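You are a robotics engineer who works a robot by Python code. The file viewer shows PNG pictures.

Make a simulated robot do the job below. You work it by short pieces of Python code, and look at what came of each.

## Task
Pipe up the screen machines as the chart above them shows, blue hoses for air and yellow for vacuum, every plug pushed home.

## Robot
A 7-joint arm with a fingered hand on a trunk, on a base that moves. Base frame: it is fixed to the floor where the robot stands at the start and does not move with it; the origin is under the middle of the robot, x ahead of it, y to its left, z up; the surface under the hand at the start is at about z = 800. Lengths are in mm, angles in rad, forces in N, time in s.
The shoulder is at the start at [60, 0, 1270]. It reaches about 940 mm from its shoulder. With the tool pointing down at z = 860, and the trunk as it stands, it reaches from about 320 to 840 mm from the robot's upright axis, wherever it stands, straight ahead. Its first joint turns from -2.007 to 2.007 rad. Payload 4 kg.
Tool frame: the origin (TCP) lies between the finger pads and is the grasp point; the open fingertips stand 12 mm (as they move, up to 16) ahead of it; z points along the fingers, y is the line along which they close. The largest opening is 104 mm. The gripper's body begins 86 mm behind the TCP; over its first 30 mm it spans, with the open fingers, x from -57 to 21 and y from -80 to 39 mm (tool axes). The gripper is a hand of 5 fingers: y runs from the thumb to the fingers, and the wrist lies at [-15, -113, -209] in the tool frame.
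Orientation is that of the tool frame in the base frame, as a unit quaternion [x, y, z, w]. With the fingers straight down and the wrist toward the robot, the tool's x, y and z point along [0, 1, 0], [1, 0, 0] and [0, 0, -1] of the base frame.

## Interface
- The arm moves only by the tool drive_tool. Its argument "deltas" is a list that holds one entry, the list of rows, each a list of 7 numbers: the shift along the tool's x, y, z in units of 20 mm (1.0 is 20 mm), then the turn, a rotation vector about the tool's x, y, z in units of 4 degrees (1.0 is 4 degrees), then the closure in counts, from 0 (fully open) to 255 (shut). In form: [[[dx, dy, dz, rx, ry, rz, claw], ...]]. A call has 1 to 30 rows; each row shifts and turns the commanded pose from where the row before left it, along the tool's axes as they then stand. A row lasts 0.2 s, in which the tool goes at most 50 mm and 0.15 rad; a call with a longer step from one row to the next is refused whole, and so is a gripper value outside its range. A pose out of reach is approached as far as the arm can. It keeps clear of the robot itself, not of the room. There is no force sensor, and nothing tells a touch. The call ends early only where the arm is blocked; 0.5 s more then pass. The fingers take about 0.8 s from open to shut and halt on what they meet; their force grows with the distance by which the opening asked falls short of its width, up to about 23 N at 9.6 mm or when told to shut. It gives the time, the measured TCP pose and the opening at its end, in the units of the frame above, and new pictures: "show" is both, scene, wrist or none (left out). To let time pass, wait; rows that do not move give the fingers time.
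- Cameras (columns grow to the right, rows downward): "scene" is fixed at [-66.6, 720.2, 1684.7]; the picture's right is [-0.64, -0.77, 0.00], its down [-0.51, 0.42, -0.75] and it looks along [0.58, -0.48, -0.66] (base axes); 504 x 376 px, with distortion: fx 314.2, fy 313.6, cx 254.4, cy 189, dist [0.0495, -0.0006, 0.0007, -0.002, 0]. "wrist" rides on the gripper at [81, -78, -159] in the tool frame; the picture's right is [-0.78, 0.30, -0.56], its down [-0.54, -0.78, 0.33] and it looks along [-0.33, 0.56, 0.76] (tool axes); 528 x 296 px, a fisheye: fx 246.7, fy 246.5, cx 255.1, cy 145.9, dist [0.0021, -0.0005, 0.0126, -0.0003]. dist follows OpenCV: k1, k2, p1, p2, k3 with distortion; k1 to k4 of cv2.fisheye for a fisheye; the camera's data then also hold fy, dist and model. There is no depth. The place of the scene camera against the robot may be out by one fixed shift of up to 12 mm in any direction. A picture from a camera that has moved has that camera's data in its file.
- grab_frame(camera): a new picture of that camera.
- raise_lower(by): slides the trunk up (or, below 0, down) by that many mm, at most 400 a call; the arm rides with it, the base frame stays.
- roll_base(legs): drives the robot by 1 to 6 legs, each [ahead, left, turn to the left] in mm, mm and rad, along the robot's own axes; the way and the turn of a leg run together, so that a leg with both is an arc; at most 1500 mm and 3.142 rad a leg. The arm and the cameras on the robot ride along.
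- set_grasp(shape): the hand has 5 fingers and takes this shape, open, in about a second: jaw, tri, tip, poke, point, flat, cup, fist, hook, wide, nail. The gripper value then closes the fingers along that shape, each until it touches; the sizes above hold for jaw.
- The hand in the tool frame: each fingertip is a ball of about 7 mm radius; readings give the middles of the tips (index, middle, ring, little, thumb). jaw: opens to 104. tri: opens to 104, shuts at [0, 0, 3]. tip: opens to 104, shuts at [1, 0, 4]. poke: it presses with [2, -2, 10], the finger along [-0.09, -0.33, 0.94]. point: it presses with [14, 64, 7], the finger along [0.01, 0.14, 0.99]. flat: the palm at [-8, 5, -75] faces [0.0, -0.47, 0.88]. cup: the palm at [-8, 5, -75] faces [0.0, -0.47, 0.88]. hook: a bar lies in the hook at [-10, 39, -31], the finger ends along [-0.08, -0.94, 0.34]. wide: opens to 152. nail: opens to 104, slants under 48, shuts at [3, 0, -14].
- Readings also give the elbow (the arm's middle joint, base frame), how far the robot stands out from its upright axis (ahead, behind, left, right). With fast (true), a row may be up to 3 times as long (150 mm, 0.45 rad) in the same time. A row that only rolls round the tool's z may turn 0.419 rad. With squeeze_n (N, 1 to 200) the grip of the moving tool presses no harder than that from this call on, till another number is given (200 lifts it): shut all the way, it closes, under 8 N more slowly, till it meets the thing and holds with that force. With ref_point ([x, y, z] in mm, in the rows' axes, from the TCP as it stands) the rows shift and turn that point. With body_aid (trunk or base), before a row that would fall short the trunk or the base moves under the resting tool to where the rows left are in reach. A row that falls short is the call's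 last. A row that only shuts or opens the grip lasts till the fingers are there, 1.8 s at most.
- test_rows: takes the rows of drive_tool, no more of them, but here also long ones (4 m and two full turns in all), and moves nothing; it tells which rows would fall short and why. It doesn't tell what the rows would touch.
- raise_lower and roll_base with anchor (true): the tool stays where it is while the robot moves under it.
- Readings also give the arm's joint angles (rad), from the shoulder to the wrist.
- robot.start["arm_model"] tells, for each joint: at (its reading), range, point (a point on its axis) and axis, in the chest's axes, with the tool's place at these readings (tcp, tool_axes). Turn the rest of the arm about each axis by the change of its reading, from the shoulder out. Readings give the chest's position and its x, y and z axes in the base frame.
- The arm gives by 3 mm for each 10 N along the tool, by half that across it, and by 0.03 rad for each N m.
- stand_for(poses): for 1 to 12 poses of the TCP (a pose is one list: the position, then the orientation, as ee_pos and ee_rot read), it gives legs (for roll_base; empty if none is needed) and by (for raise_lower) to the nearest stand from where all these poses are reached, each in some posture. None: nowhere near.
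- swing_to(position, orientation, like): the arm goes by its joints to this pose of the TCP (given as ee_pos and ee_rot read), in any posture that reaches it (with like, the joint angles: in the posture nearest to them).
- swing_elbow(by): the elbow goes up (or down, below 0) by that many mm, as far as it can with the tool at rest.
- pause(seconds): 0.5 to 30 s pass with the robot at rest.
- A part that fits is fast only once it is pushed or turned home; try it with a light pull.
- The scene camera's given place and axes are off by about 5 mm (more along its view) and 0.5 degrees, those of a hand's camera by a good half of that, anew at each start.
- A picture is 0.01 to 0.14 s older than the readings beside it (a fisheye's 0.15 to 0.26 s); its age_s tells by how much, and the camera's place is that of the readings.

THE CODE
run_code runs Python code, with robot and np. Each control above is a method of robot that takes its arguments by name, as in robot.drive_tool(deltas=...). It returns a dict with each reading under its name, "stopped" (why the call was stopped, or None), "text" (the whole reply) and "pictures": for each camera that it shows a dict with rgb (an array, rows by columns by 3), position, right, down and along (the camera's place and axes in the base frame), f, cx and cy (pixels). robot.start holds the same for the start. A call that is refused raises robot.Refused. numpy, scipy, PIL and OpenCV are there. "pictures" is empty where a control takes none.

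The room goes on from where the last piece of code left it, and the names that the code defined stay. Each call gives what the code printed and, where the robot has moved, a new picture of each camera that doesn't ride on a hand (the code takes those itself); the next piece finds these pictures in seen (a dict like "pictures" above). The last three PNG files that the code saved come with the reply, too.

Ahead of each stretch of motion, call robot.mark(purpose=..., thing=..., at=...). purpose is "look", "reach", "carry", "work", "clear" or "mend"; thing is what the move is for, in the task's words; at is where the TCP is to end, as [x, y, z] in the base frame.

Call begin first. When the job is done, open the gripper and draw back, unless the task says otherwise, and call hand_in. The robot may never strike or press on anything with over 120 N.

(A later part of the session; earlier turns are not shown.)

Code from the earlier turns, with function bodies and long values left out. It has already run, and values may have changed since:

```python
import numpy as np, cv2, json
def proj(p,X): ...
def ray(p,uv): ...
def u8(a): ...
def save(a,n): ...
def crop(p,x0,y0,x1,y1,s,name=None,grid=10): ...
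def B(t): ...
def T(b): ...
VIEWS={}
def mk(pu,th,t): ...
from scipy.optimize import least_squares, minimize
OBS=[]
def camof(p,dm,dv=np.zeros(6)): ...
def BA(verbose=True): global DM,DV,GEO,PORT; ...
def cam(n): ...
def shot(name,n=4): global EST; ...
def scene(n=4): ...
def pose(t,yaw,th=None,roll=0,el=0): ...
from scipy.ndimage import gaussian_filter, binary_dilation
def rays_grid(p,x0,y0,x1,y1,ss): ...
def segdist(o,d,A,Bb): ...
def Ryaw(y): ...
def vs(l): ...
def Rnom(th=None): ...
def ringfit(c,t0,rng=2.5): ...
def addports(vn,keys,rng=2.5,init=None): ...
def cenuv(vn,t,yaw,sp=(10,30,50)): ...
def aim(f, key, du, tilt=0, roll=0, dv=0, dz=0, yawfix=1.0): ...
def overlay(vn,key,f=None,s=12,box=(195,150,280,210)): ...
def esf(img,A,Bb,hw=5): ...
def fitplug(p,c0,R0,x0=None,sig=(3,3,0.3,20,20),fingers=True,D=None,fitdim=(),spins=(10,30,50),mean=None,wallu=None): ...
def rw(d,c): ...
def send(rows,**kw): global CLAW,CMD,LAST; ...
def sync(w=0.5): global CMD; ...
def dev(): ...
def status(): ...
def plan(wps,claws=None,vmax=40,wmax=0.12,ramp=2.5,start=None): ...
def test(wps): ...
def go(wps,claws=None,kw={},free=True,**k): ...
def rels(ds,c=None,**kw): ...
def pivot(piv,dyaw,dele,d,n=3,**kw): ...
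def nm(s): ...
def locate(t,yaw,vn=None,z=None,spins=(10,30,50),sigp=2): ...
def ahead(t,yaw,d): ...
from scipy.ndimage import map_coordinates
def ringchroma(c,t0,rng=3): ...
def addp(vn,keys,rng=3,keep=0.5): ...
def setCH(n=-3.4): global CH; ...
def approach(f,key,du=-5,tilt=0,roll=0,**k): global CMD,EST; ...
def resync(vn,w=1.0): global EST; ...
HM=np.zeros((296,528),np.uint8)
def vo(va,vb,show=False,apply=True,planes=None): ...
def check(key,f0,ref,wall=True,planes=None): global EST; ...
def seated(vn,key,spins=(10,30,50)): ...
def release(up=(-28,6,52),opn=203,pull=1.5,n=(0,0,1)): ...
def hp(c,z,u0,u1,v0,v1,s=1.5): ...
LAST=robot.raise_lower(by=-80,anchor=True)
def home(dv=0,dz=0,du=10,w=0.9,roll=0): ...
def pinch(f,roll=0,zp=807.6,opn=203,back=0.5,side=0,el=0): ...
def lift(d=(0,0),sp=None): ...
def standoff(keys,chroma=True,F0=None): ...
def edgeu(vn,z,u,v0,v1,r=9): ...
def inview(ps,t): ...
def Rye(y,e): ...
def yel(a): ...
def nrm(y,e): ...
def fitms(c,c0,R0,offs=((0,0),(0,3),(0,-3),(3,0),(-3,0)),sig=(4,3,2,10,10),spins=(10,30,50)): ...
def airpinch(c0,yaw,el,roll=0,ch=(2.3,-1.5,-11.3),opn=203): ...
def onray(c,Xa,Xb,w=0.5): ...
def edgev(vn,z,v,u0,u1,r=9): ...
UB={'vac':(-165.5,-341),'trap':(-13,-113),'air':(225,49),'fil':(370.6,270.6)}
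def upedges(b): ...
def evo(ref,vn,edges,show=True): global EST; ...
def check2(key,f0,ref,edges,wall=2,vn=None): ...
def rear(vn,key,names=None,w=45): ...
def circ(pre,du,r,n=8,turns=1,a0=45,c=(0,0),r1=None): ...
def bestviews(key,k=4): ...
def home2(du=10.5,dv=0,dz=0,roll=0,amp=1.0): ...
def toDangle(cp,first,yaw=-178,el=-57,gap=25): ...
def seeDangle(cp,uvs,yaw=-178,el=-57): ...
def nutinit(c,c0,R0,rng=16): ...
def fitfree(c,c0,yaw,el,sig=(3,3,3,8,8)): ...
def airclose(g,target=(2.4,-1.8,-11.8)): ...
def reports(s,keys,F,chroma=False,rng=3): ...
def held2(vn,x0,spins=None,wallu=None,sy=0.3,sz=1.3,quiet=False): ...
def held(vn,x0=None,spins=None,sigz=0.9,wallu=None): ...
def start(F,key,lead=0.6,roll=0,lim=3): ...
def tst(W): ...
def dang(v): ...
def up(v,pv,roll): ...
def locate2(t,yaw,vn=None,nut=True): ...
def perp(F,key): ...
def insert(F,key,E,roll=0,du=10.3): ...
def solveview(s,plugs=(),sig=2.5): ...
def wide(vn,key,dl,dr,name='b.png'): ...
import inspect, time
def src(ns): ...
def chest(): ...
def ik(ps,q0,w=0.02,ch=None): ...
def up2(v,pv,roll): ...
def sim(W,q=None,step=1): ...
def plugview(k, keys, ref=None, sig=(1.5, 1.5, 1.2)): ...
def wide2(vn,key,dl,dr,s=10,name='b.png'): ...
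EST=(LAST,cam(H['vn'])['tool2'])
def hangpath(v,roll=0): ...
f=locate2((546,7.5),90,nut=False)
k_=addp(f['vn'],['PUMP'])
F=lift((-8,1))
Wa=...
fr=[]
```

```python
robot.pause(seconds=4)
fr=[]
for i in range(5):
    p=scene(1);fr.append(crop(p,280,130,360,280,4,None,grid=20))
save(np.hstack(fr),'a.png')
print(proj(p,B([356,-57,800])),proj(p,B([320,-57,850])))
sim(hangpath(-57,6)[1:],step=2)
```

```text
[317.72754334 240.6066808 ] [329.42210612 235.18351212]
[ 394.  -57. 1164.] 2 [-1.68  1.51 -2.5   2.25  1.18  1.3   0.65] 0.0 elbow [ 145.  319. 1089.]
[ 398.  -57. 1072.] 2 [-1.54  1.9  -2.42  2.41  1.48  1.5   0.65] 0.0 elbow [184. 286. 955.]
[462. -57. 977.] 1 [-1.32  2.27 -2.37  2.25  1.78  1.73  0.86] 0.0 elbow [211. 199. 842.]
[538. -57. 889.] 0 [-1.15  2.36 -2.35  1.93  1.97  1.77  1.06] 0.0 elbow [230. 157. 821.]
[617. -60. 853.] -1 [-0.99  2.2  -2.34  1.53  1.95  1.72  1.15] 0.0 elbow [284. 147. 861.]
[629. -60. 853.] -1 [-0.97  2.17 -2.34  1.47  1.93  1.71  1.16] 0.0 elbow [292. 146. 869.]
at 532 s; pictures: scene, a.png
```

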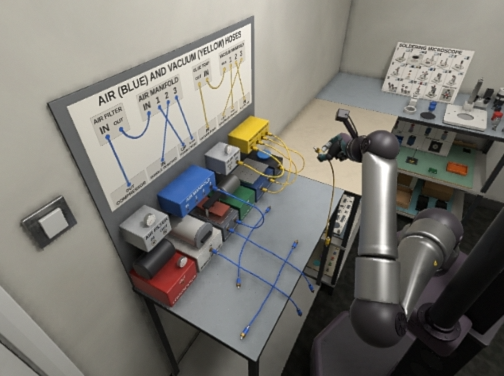

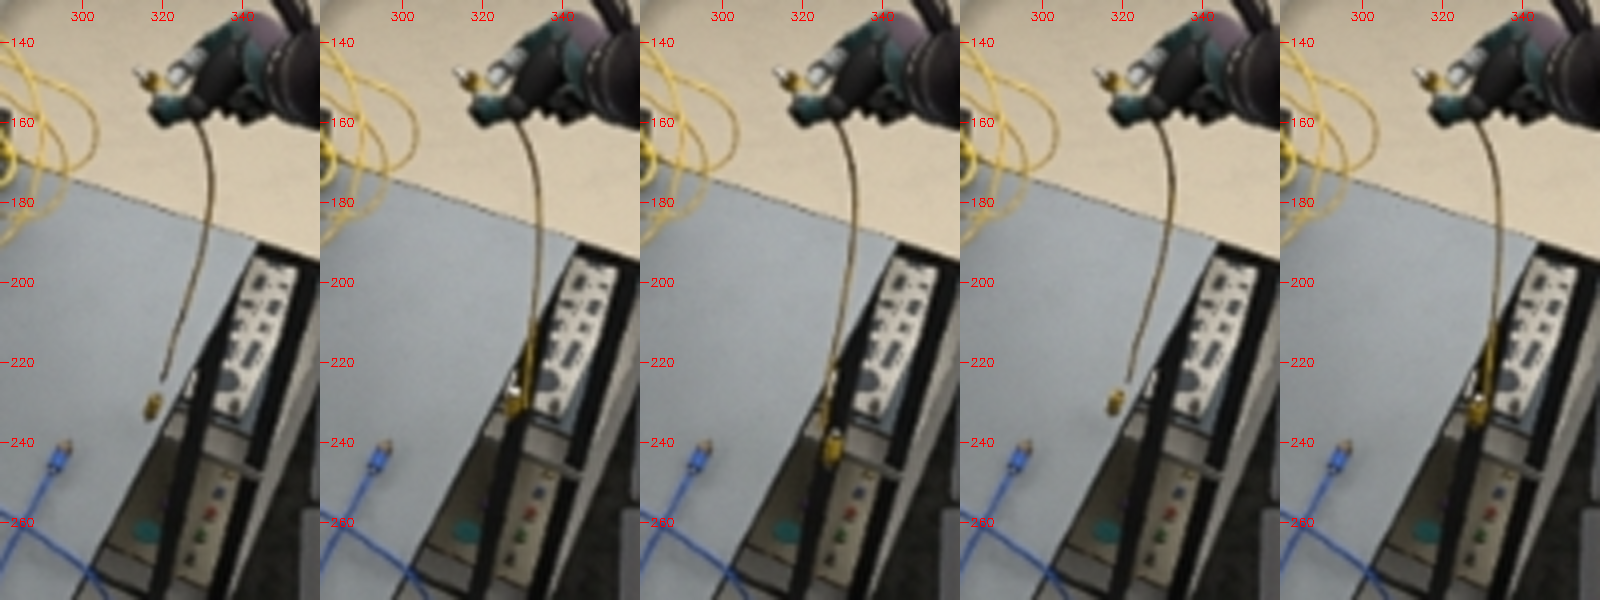

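```python
Wb=[pose([380,-57,1120],2,el=21),pose([392,-57,1060],2,el=19),pose([478,-57,958],1,el=8)]
print(tst(Wb+hangpath(-57,6)[3:]))
go(Wb,[255]*3,vmax=26,wmax=0.1,ramp=3);print(T(LAST['elbow']))
sim(hangpath(-57,6)[3:],step=2)
p=scene(2);crop(p,220,130,400,300,5,'a.png',grid=20);None
```

```text
ok
t 538.1 pinch [477.5 -55.9 958.2] yaw 1.0 el 8.2 roll 0.1 gap 5.0 dev [-0.5  1.1  0.2] [ 0.07 -0.23  0.  ] q [-1.642, 1.812, -1.881, 2.199, 1.524, 1.155, 0.855] [4.3, 8.0, -12.9] [4.2, -12.0, -15.2]
[153.54363175 301.6950665  983.7       ]
[484. -57. 949.] 1 [-1.61  1.84 -1.87  2.17  1.55  1.18  0.86] 0.0 elbow [164. 301. 977.]
[543. -57. 884.] 0 [-1.43  1.95 -1.85  1.91  1.64  1.31  0.96] 0.0 elbow [215. 265. 940.]
[618. -60. 853.] -1 [-1.2   1.88 -1.85  1.53  1.55  1.35  1.08] 0.0 elbow [279. 229. 962.]
[629. -60. 853.] -1 [-1.18  1.86 -1.85  1.47  1.53  1.35  1.1 ] 0.0 elbow [287. 223. 968.]
at 538 s; pictures: scene, a.png
```

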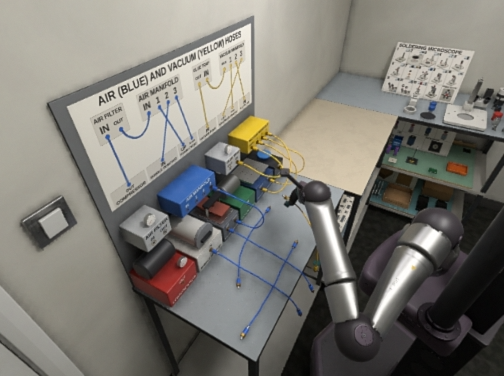

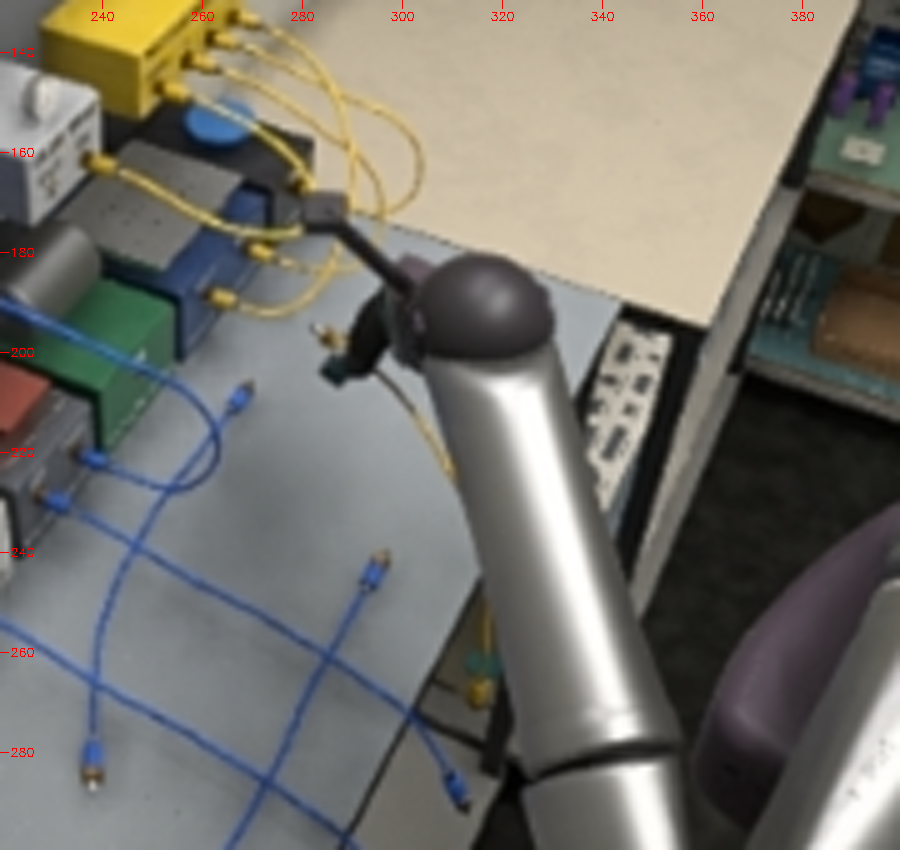

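```python
Wc=[pose([540,-58,887],0,el=0,roll=7),pose([576,-60,856],-1,el=-5,roll=10)]
print(tst(Wc+[pose([629,-60,853],-1,el=-9,roll=10)]))
go(Wc,[255]*2,vmax=24,wmax=0.1,ramp=2.5);print(T(LAST['elbow']))
s,F2=standoff(['PUMP'],chroma=True,F0=F)
```

```text
ok
t 540.7 pinch [576.3 -59.4 855.5] yaw -1.1 el -5.0 roll 10.1 gap 5.0 dev [ 0.3  0.6 -0.5] [ 0.15  0.03 -0.08] q [-1.325, 1.777, -1.703, 1.745, 1.553, 1.234, 0.988] [4.3, 8.0, -12.9] [3.2, -13.3, -15.1]
[254.88468344 257.60242264 998.7       ]
s128 PUMP 0.65 [-0.7 -0.7]
None [] [ 645.5  849.9  706.  1014.4]
s128 x [ 0.7  0.4  1.3  0.8  7.5 30. ] ym 0.7 cost 0.46 tip [604.4 -56.8 855.3] centre [578.4 -56.1 854.2] yaw -1.6 el 2.5
at 541 s; pictures: scene, b.png, a.png
```

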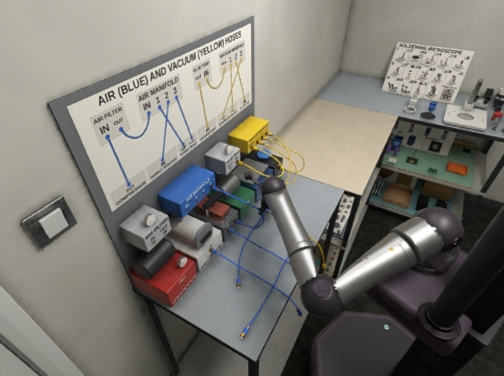

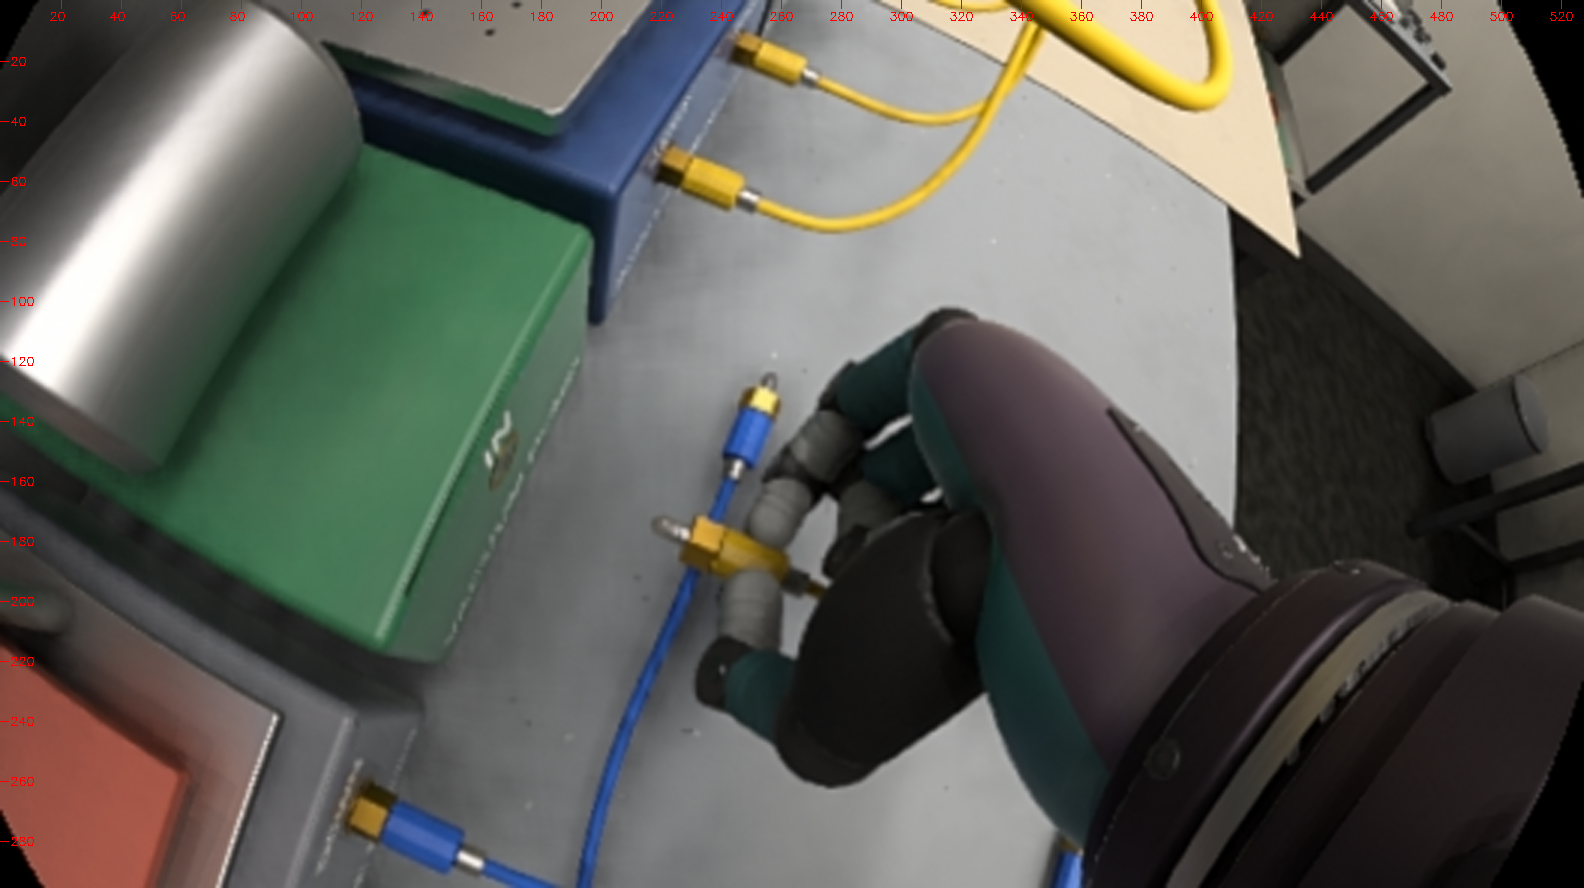

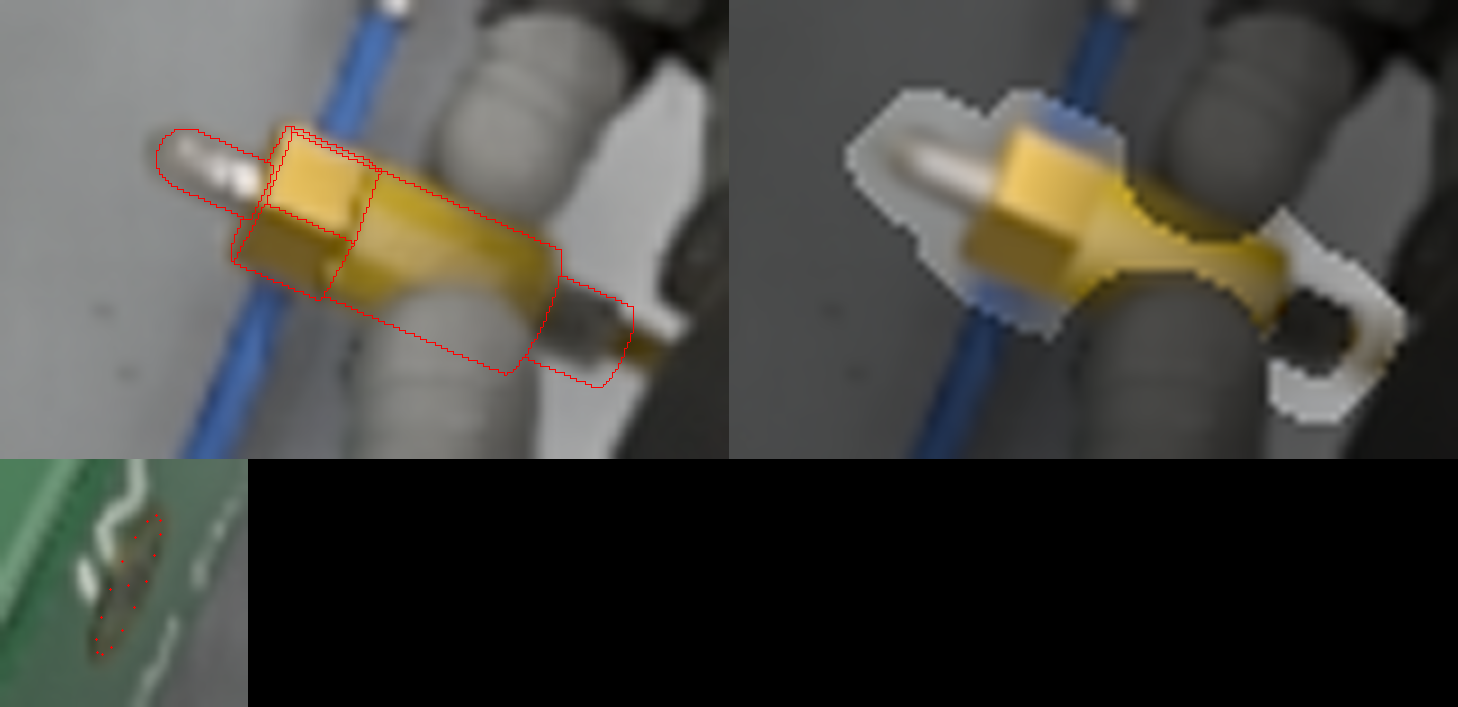

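```python
addp(s,['PUMP'],rng=3,keep=0.7);solveview(s,['DOWN','LEFT','RIGHT']);F2=held(s,F2['x']);resync(s)
print((proj(cam(s),PORT['PUMP'])-[o[2] for o in OBS if o[0]==s][0]).round(1))
approach(F2,'PUMP',du=-6,tilt=0,roll=10);print(T(LAST['elbow']))
EP=[('u',878,646,-108,-80),('u',878,646,-40,-8),('v',878,-111,650,690),('v',878,-1,650,690),('v',878,-125.5,648,662),('v',878,12.5,648,660)]
F3=check2('PUMP',F2,s,EP);print(perp(F3,'PUMP'));k=F3['vn'];plugview(k,['DOWN','LEFT'],s)
crop(cam(k),0,0,528,296,3,'b.png',grid=20);None
```

```text
s128 PUMP 0.65 [-0.7 -0.7]
s128 DOWN centre-port [-16.4   0.6   0.1] [ 0.6  0.6  0.1 -0.5 -0.4 35. ] cost 0.31
s128 LEFT centre-port [-16.9  -0.    0.1] [ 0.1 -0.   0.1 -1.5  0.6 19.2] cost 0.47
s128 RIGHT centre-port [-17.2  -0.6  -0.1] [-0.2 -0.6 -0.1 -0.7 -0.3 17.3] cost 0.42
view shift [-0.6 -0.3 -0.7] [-0.02  0.    0.07] res [-0.3  0.7  0.7 -0.  -0.1 -0.4 -0.6 -0.3] sd [0.2 0.2 0.4]
s128 x [ 0.9  0.5  1.5  1.1  8.  29.9] ym 0.7 cost 0.46 tip [604.  -56.9 855.1] centre [578.1 -56.4 853.7] yaw -1.3 el 3.1
[-0.2  0.4]
t 542.5 pinch [611.8 -59.7 851.7] yaw -0.1 el -8.0 roll 9.5 gap 5.0 dev [-0.   1.   0.3] [-0.39 -0.06 -0.35] q [-1.227, 1.765, -1.719, 1.574, 1.501, 1.26, 1.035] [4.3, 8.0, -12.9] [3.2, -13.3, -15.1]
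[ 279.63942677  238.31919981 1003.6       ]
evo [0.2 0.1 0.5] res [-0.4  0.4 -0.6  4.   0.2 -0.9]
k129 x [ 1.4  0.1  0.8  1.8  8.9 29.9] ym 0.7 cost 0.54 tip [639.7 -56.9 850.2] centre [613.7 -57.  849.6] yaw 0.3 el 1.1
   tip-port [-5.9  0.1  0.2] centre-port [-31.8  -0.   -0.3] dev [-0.3 -0.1  0.5]
(0.050624745886564966, 0.035863908257620127, array([ 0.96691421, -0.25510178]))
k129 DOWN centre-port [-17.2   0.2   0. ] [-0.2  0.2  0.  -1.1 -0.2 32.4] cost 0.26
s128 DOWN centre-port [-17.2   0.1   0.2] [-0.2  0.1  0.2 -0.4 -0.1 34.8] cost 0.30
k129 LEFT centre-port [-17.9   0.7   0. ] [-0.9  0.7  0.  -2.9 -1.2 20. ] cost 0.55
s128 LEFT centre-port [-17.3   0.2   0. ] [-0.3  0.2  0.  -0.9  1.  19.1] cost 0.47
shift [ 0.3 -0.2  0.4] res [ 0.9  0.4 -1.2 -0.6] sd [0.2 0.2 0.4]
at 543 s; pictures: scene, a.png, b.png
```

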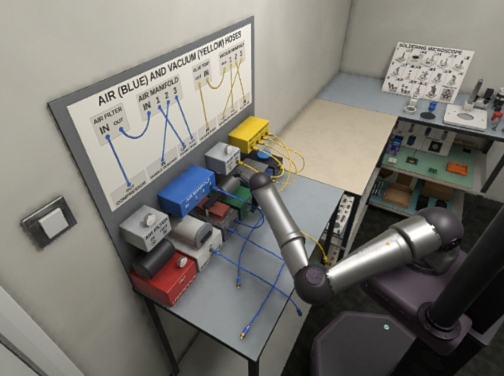

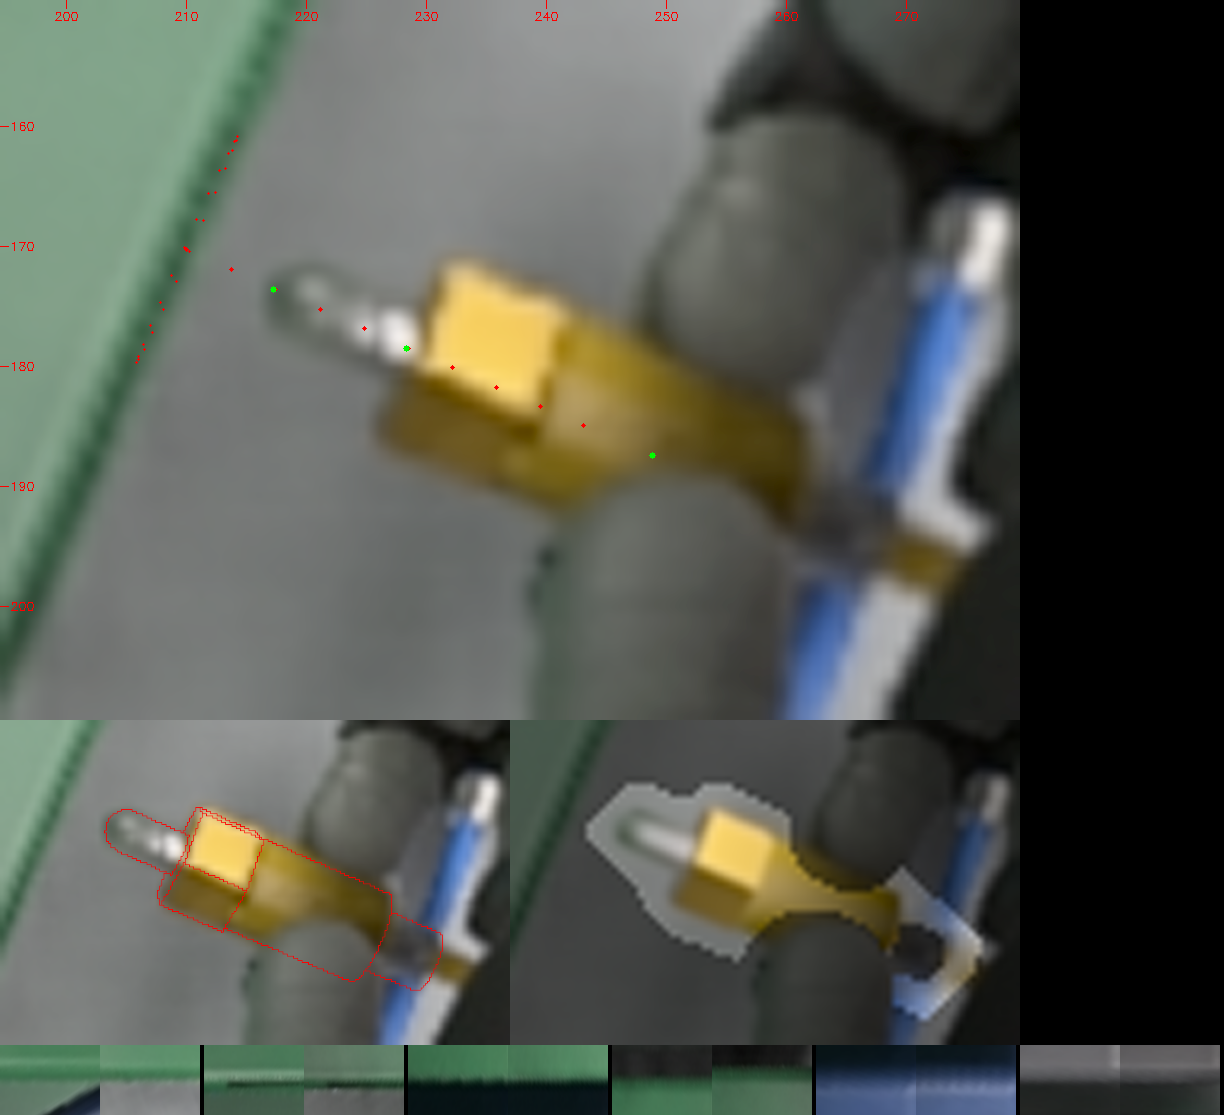

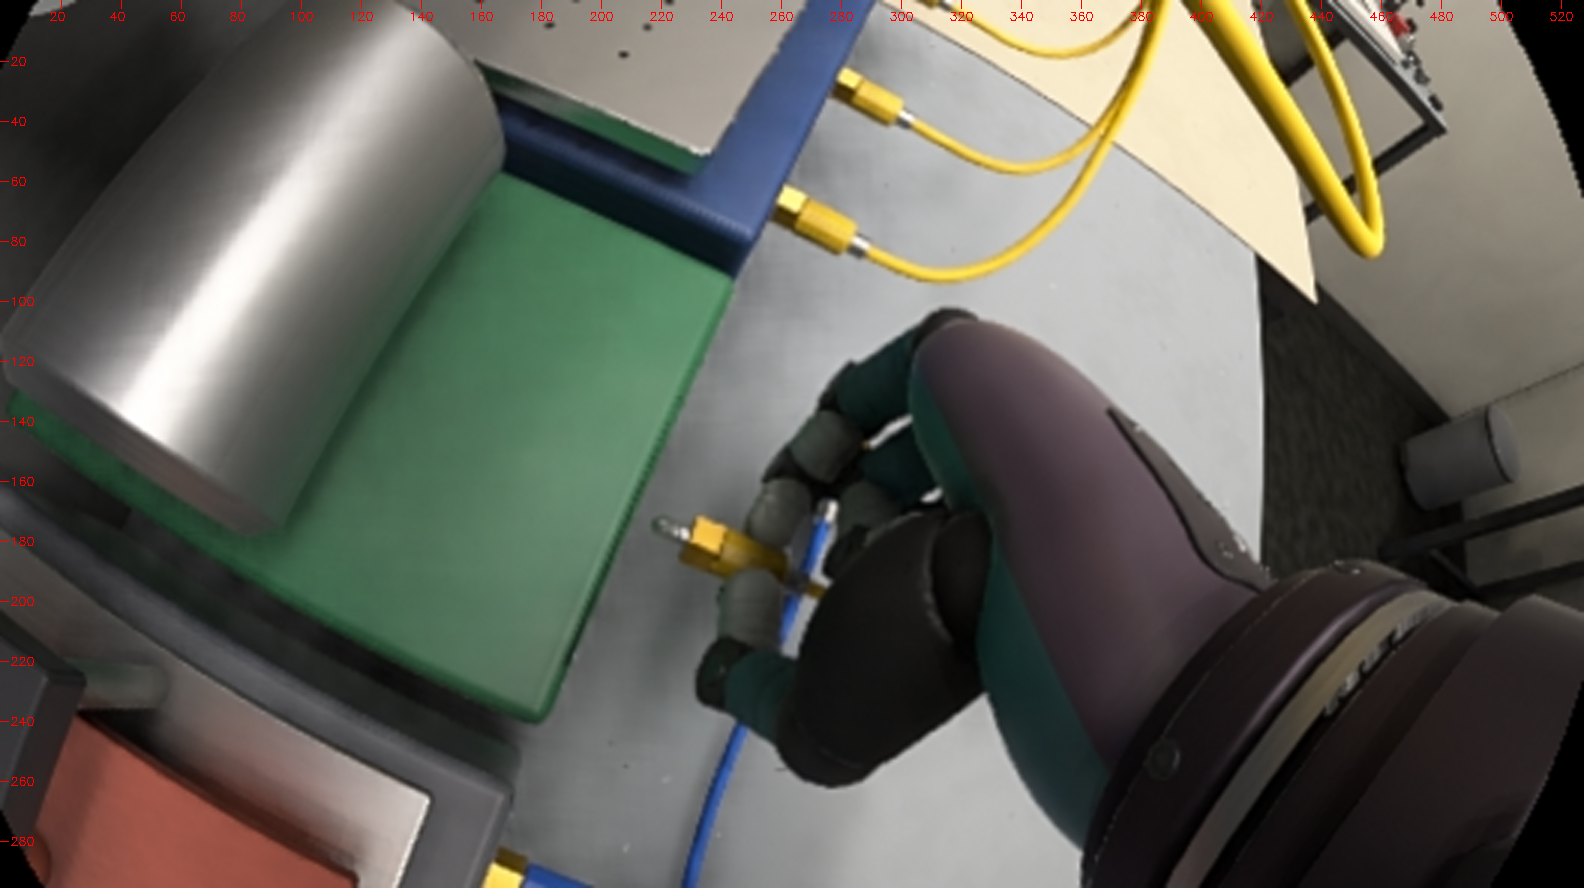

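```python
mk('work','yellow hose plug into VACUUM PUMP IN',[628,-57,849])
EP=[EP[i] for i in (0,2,4,5)]
def creep(F,key,E,k,roll=0,gap=1.5,lead=0.4):
    e=F['e'];ce=T(F['c']-PORT[key]);cv,cz=-(0.7*e[1]+0.3*ce[1]),-(0.7*e[2]+0.3*ce[2]);r=-e[0]-gap
    assert abs(cv)<3 and abs(cz)<3
    rels([[r*.4,cv*.8,cz*.8],[r*.6,0,0]])
    G=check2(key,F,k,E);pc,pt,n=perp(G,key);print('in-picture: centre %.1f tip %.1f'%(pc,pt));return G
def enter(G,key,E,k,roll=0,lead=0.4,depth=4.0):
    pc,pt,n=perp(G,key);c=-0.8*pt*n;r=-G['e'][0]+depth;rr=np.radians(-roll)
    rels([[0.15*r,c[0],c[1]],[0.4*r,0,0],[0.45*r,lead*np.cos(rr),-lead*np.sin(rr)],[0,0,0]])
    H=check2(key,G,k,E);pc,pt,n=perp(H,key);print('in-picture: centre %.1f tip %.1f'%(pc,pt));return H
G=creep(F3,'PUMP',EP,k,roll=10)
if abs(perp(G,'PUMP')[1])<1.3:
    G=enter(G,'PUMP',EP,k,roll=10)
wide2(G['vn'],'PUMP',15,125,s=8)
```

```text
t 543.5 pinch [617.1 -61.  852.6] yaw -0.2 el -8.0 roll 9.6 gap 5.0 dev [ 0.9 -0.5  1.2] [-0.15 -0.06 -0.35] q [-1.216, 1.761, -1.719, 1.559, 1.497, 1.258, 1.042] [4.3, 8.0, -12.9] [3.2, -13.3, -15.1]
evo [-0.8 -1.3 -2.2] res [-0.   0.5  0.  -0.6]
k130 x [ 1.2  0.4  1.4  0.7  6.2 30.6] ym 0.7 cost 0.51 tip [643.3 -59.3 847.8] centre [617.3 -59.1 848.6] yaw -0.5 el -1.7
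   tip-port [-2.2 -2.3 -2.1] centre-port [-28.2  -2.1  -1.3] dev [-0.8 -2.4 -1.1]
in-picture: centre -1.7 tip -1.7
at 544 s; pictures: scene, a.png, b.png
```

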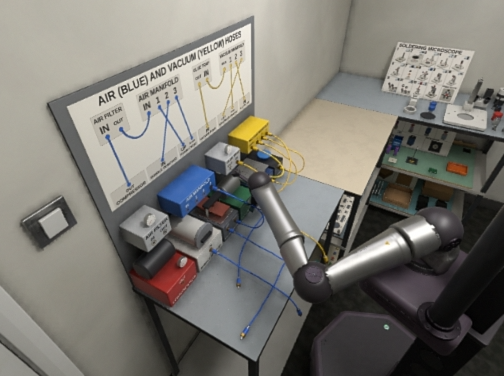

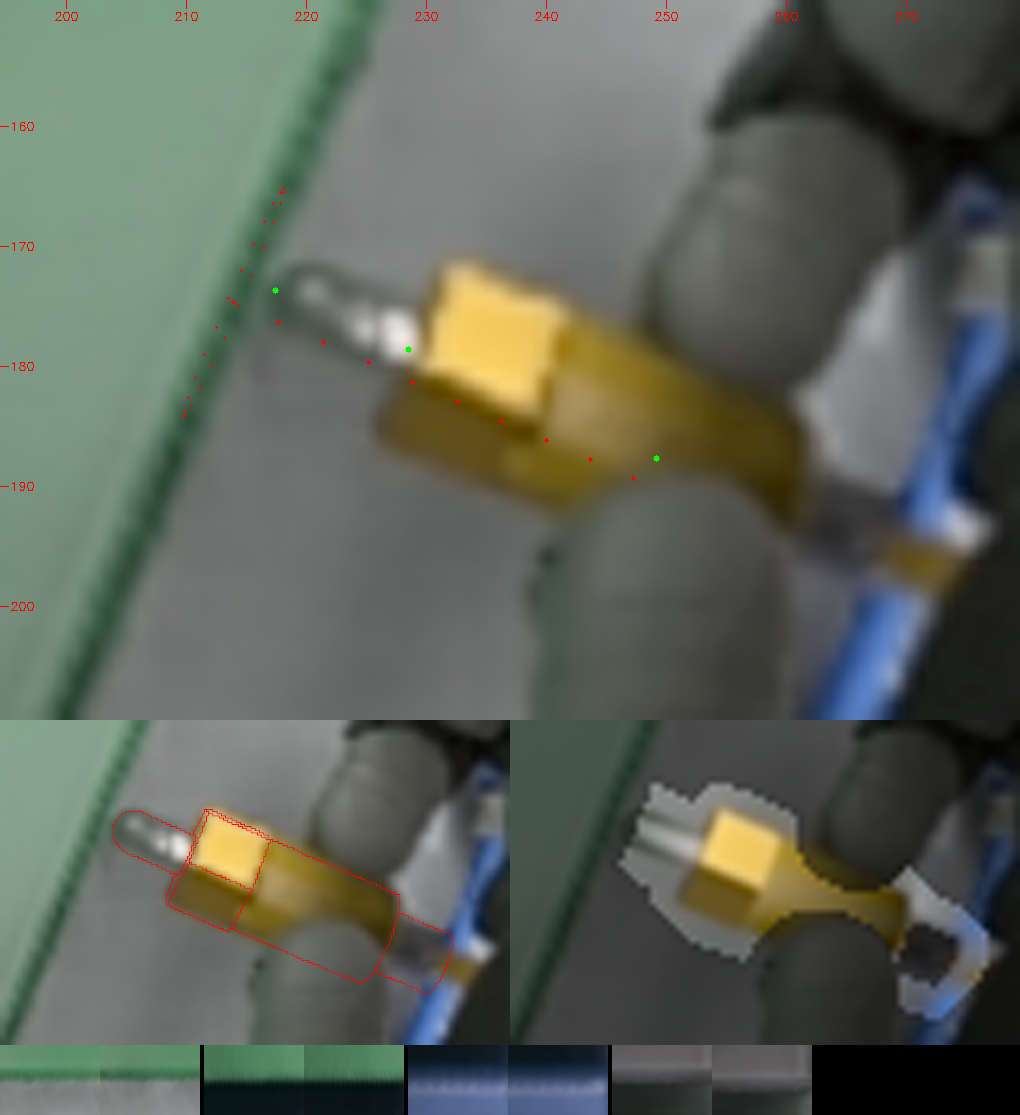

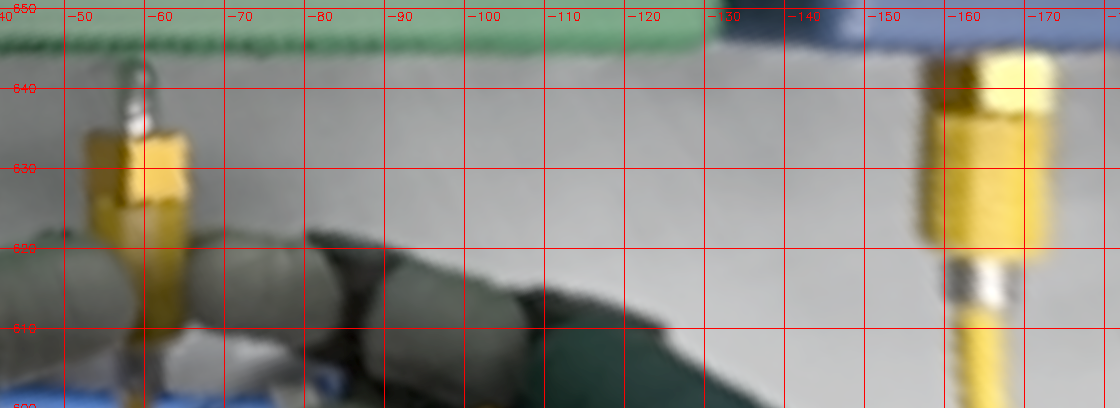

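```python
plugview(G['vn'],['DOWN','LEFT','RIGHT'],k)
a=[crop(cam(n_),100,200,260,296,6,None,grid=20) for n_ in (k,G['vn'])];save(vs(a),'a.png')
for n_ in (k,G['vn']):
    print(n_,T(cam(n_)['position']).round(1),[ (round(edgev(n_,878,v_,a_,b_,r=5)[0],2)) for v_,a_,b_ in [(-111,650,690),(-1,650,690),(12.5,648,660),(-125.5,648,662)]])
```

```text
k130 DOWN centre-port [-17.2  -1.6   0. ] [-0.2 -1.6  0.  -0.6 -0.  32.6] cost 0.13
k129 DOWN centre-port [-17.2   0.2   0. ] [-0.2  0.2  0.  -1.1 -0.2 32.4] cost 0.26
k130 LEFT centre-port [-17.5   1.    0.2] [-0.5  1.   0.2 -2.1 -0.4 18.9] cost 0.52
k129 LEFT centre-port [-17.9   0.7   0. ] [-0.9  0.7  0.  -2.9 -1.2 20. ] cost 0.55
k130 RIGHT centre-port [-17.5   1.4   0.1] [-0.5  1.4  0.1 -0.9  0.3 16.1] cost 0.48
k129 RIGHT centre-port [-18.1   0.5  -0. ] [-1.1  0.5 -0.  -1.   0.2 16.9] cost 0.50
shift [0.  1.4 1.6] res [-1.3 -0.2  0.8  0.1  1.1  0.3] sd [0.2 0.2 0.3]
k129 [ 650.6  -10.4 1026.7] [np.float64(-112.63), np.float64(-4.21), np.float64(11.16), np.float64(-125.76)]
k130 [ 654.4  -12.8 1024.9] [np.float64(-112.88), np.float64(-3.81), np.float64(11.38), np.float64(-125.76)]
at 544 s; pictures: a.png
```

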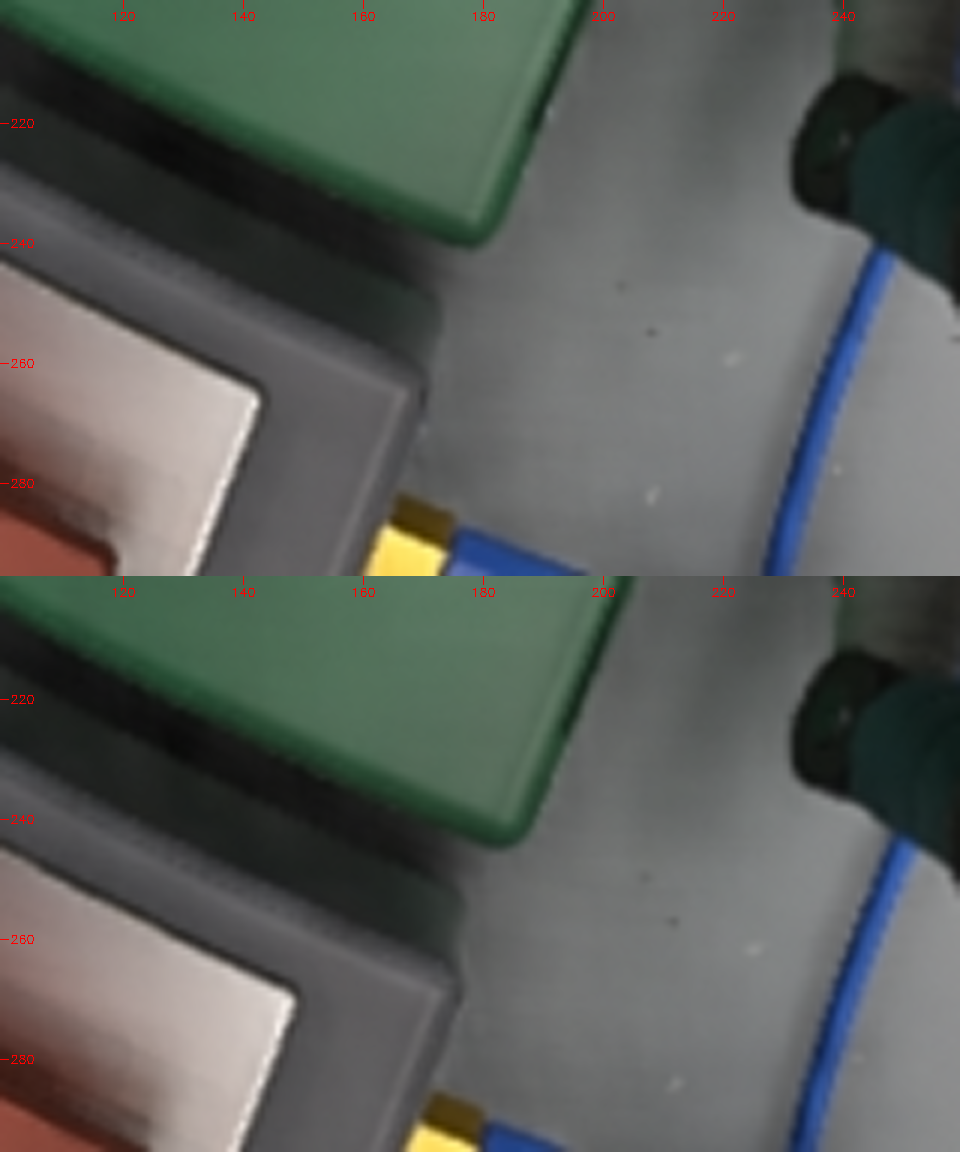

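```python
BOX=[(356,800,-383,398,700,799.6),(290,800,-1100,-384,700,799.6),(646,790,270,392,799,878),(646,790,120,257,799,878),(646,790,12.5,110.5,799,878),(646,790,-111,-1,799,878),(646,790,-270,-125.5,799,878),(646,790,-372,-285,799,878),
     (690,770,-100,-12,878,945),(660,780,-260,-135,878,893),(662,780,20,104,878,895)]+[(706,790,r_,l_,997,1057) for l_,r_ in UB.values()]+[(792,850,-1100,900,0,2500)]
def depthmap(c,uv):
    d=T(np.array([ray(c,q) for q in uv])) if False else None
def castbox(o,d):
    t=np.full(len(d),1800.);idx=np.full(len(d),-1)
    for i,b in enumerate(BOX):
        lo=np.array(b[0::2]);hi=np.array(b[1::2]);t1=(lo-o)/d;t2=(hi-o)/d;tn=np.minimum(t1,t2).max(1);tf=np.maximum(t1,t2).min(1)
        ok=(tn<tf)&(tn>0)&(tn<t);t[ok]=tn[ok];idx[ok]=i
    return t,idx
def dvo(ref,vn,apply=True,show=False,quiet=False):
    A=cam(ref);d=T(rays_grid(A,0,0,528,296,1)).reshape(-1,3);d/=np.linalg.norm(d,axis=1)[:,None];o=T(A['position']);t,idx=castbox(o,d)
    t=cv2.erode(t.reshape(296,528).astype(np.float32),np.ones((5,5),np.uint8)).ravel();idx=idx.reshape(296,528)
    def prep(c,sg):
        g=np.log(c['rgb'].astype(np.float32)+12);return gaussian_filter(g,(sg,sg,0))-gaussian_filter(g,(sg*3+1,sg*3+1,0))
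    I=A['rgb'].astype(np.float32);sat=(I.max(2)-I.min(2))/(I.max(2)+10)
    hose=(sat>0.42)&((idx<2)|(((I[...,0]>I[...,2]*1.8)&(I[...,1]>I[...,2]*1.5))&(idx!=11)))
    bad=(HM>0.05)|hose|(idx==8)|(I.max(2)<6);bad[150:215,200:290]=True;bad[:3]=bad[-3:]=True;bad[:,:8]=bad[:,-25:]=True
    bad=binary_dilation(bad,iterations=6);x=DV.get(ref,np.zeros(6)).copy();x0=x.copy();sc=np.array([1,1,1,.002,.002,.002])
    for sg in (2.0,0.9):
        ga=prep(A,sg);gb=prep(VIEWS[vn],sg);gm=np.sqrt((np.gradient(ga,axis=0)**2+np.gradient(ga,axis=1)**2).sum(2));gm[bad]=0
        sel=np.argsort(gm.ravel())[-5000:];X=B(o+d[sel]*t[sel,None]);ya=ga.reshape(-1,3)[sel];w=1/(gm.ravel()[sel]*0.5+0.008)
        def res(x):
            uv=proj(camof(VIEWS[vn],DM,x),X);yb=np.stack([map_coordinates(gb[...,k_],uv.T[::-1],order=1,mode='nearest') for k_ in range(3)],1)
            return np.r_[((yb-ya)*w[:,None]).ravel(),(x-x0)/sc*1.0]
        r=least_squares(res,x,x_scale=sc,loss='cauchy',f_scale=0.6,diff_step=None,jac=lambda x:np.stack([(res(x+e*sc*0.15)-res(x-e*sc*0.15))/(0.3*sc[i]) for i,e in enumerate(np.eye(6))],1),max_nfev=15);x=r.x
    sd=np.sqrt(np.diag(np.linalg.inv(r.jac.T@r.jac)))*5
    if not quiet: print('dvo',ref,vn,'d',T(x[:3]-x0[:3]).round(1),np.degrees(T(x[3:]-x0[3:])).round(2),'sd',sd[:3].round(2),'rms %.2f'%np.median(np.abs(r.fun)))
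    if show:
        a=u8(A['rgb']).copy();e=np.abs(r.fun[:-6]).reshape(-1,3).mean(1);yy,xx=np.unravel_index(sel,(296,528));a[yy,xx]=np.where(e[:,None]<0.6,[0,255,0],[255,0,0]);save(cv2.resize(a,None,fx=2.5,fy=2.5,interpolation=0),'b.png')
    if apply:
        global EST
        DV[vn]=x;EST=(LAST,cam(vn)['tool2'])
    return x
t0=time.time();dvo(k,G['vn'],apply=False,show=True);print(time.time()-t0)
for a_,b_ in [('s128','k129'),('s128','k130'),('k118','k119'),('k118','k120'),('k118','k122'),('k118','k123'),('k95','k96'),('k95','k100')]: dvo(a_,b_,apply=False)
```

```text
dvo k129 k130 d [-0.8  0.1 -0.5] [ 0.   -0.03  0.01] sd [0.09 0.07 0.15] rms 0.19
1.2289462089538574
dvo s128 k129 d [-0.1 -0.4  0.9] [0.23 0.25 0.23] sd [0.12 0.1  0.21] rms 0.45
dvo s128 k130 d [-0.9 -0.2  0.3] [0.21 0.2  0.21] sd [0.12 0.11 0.21] rms 0.48
dvo k118 k119 d [-0.2 -0.2  0.4] [-0.15  0.01 -0.28] sd [0.16 0.07 0.13] rms 0.16
dvo k118 k120 d [ 0.8 -1.5  0.2] [-0.09 -0.04 -0.29] sd [0.17 0.07 0.13] rms 0.15
dvo k118 k122 d [ 0.1 -1.3 -0.2] [-0.1  -0.01 -0.27] sd [0.17 0.08 0.14] rms 0.15
dvo k118 k123 d [-0.2 -1.2  0.5] [ 0.05  0.08 -0.1 ] sd [0.18 0.08 0.15] rms 0.19
dvo k95 k96 d [0.7 0.6 1. ] [-0.03 -0.01  0.15] sd [0.15 0.08 0.2 ] rms 0.19
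dvo k95 k100 d [-0.5 -0.6 -1.5] [-0.35  0.04 -0.13] sd [0.32 0.18 0.3 ] rms 0.56
at 544 s; pictures: b.png
```

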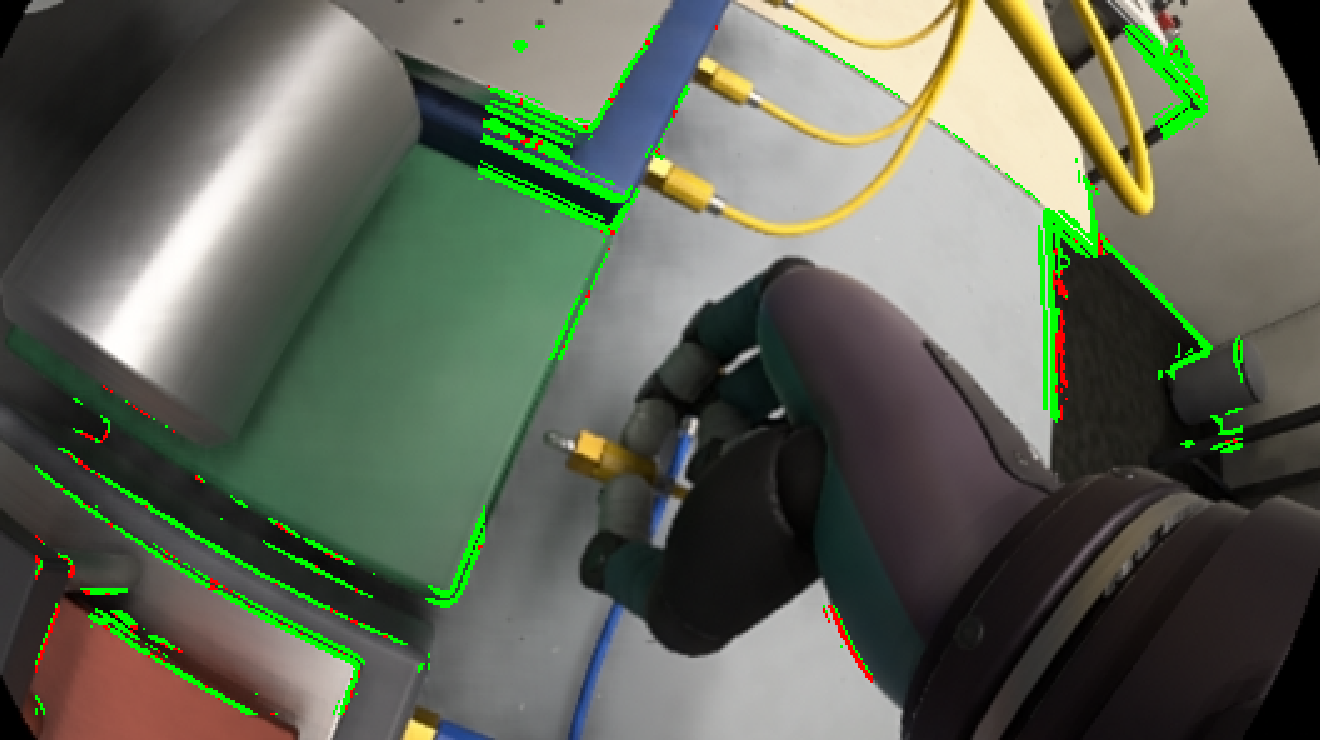

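```python
def check2(key,f0,ref,edges=None,wall=2,vn=None):
    if vn is None: vn=nm('k');shot(vn)
    dvo(ref,vn);t=T(PORT[key]);cc=T(cam(vn)['position']);zt=1057 if t[2]>950 else 878
    wu=t[0]-wall*0.6-max(0,cc[0]-t[0])*(zt-t[2])/(cc[2]-zt)
    f=held(vn,f0['x'],wallu=wu);f['vn']=vn
    f['e']=T(f['tip']-PORT[key]);print('   tip-port',f['e'].round(1),'centre-port',T(f['c']-PORT[key]).round(1),'dev',dev()[0])
    save(vs([overlay(vn,key,f),cv2.resize(f['img'],(1020,int(f['img'].shape[0]*1020/f['img'].shape[1])))]),'a.png');return f
G=check2('PUMP',F3,k,vn=G['vn']);print(perp(G,'PUMP'))
G=enter(G,'PUMP',None,k,roll=10,lead=0.7)
wide2(G['vn'],'PUMP',15,125,s=8)
```

```text
dvo k129 k130 d [-0.8  0.1 -0.5] [ 0.   -0.03  0.01] sd [0.09 0.07 0.15] rms 0.19
k130 x [ 1.2  0.3  1.   0.6  5.9 30.6] ym 0.7 cost 0.50 tip [643.2 -58.1 849. ] centre [617.3 -57.9 849.9] yaw -0.5 el -2.0
   tip-port [-2.3 -1.  -0.9] centre-port [-28.3  -0.8   0. ] dev [-0.8 -1.   0.6]
(-0.8125031787425817, -0.7977127458901939, array([ 0.96825378, -0.24996924]))
t 545.1 pinch [620.9 -59.4 853.5] yaw -0.2 el -8.0 roll 9.6 gap 4.9 dev [-1.5 -0.2  2.1] [-0.15 -0.06 -0.35] q [-1.21, 1.758, -1.721, 1.536, 1.491, 1.26, 1.056] [4.3, 8.0, -12.9] [2.2, -12.1, -14.9]
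dvo k129 k131 d [ 0.4  0.1 -0.9] [0.03 0.05 0.01] sd [0.09 0.07 0.14] rms 0.20
k131 x [ 0.2 -0.   1.2  0.8  8.4 30.4] ym 0.0 cost 0.45 tip [647.3 -56.8 850.8] centre [621.3 -56.5 850.7] yaw -0.7 el 0.4
   tip-port [1.8 0.3 0.9] centre-port [-24.2   0.6   0.7] dev [-2.1 -0.6  1.1]
in-picture: centre 0.3 tip 0.0
at 545 s; pictures: scene, a.png, b.png
```

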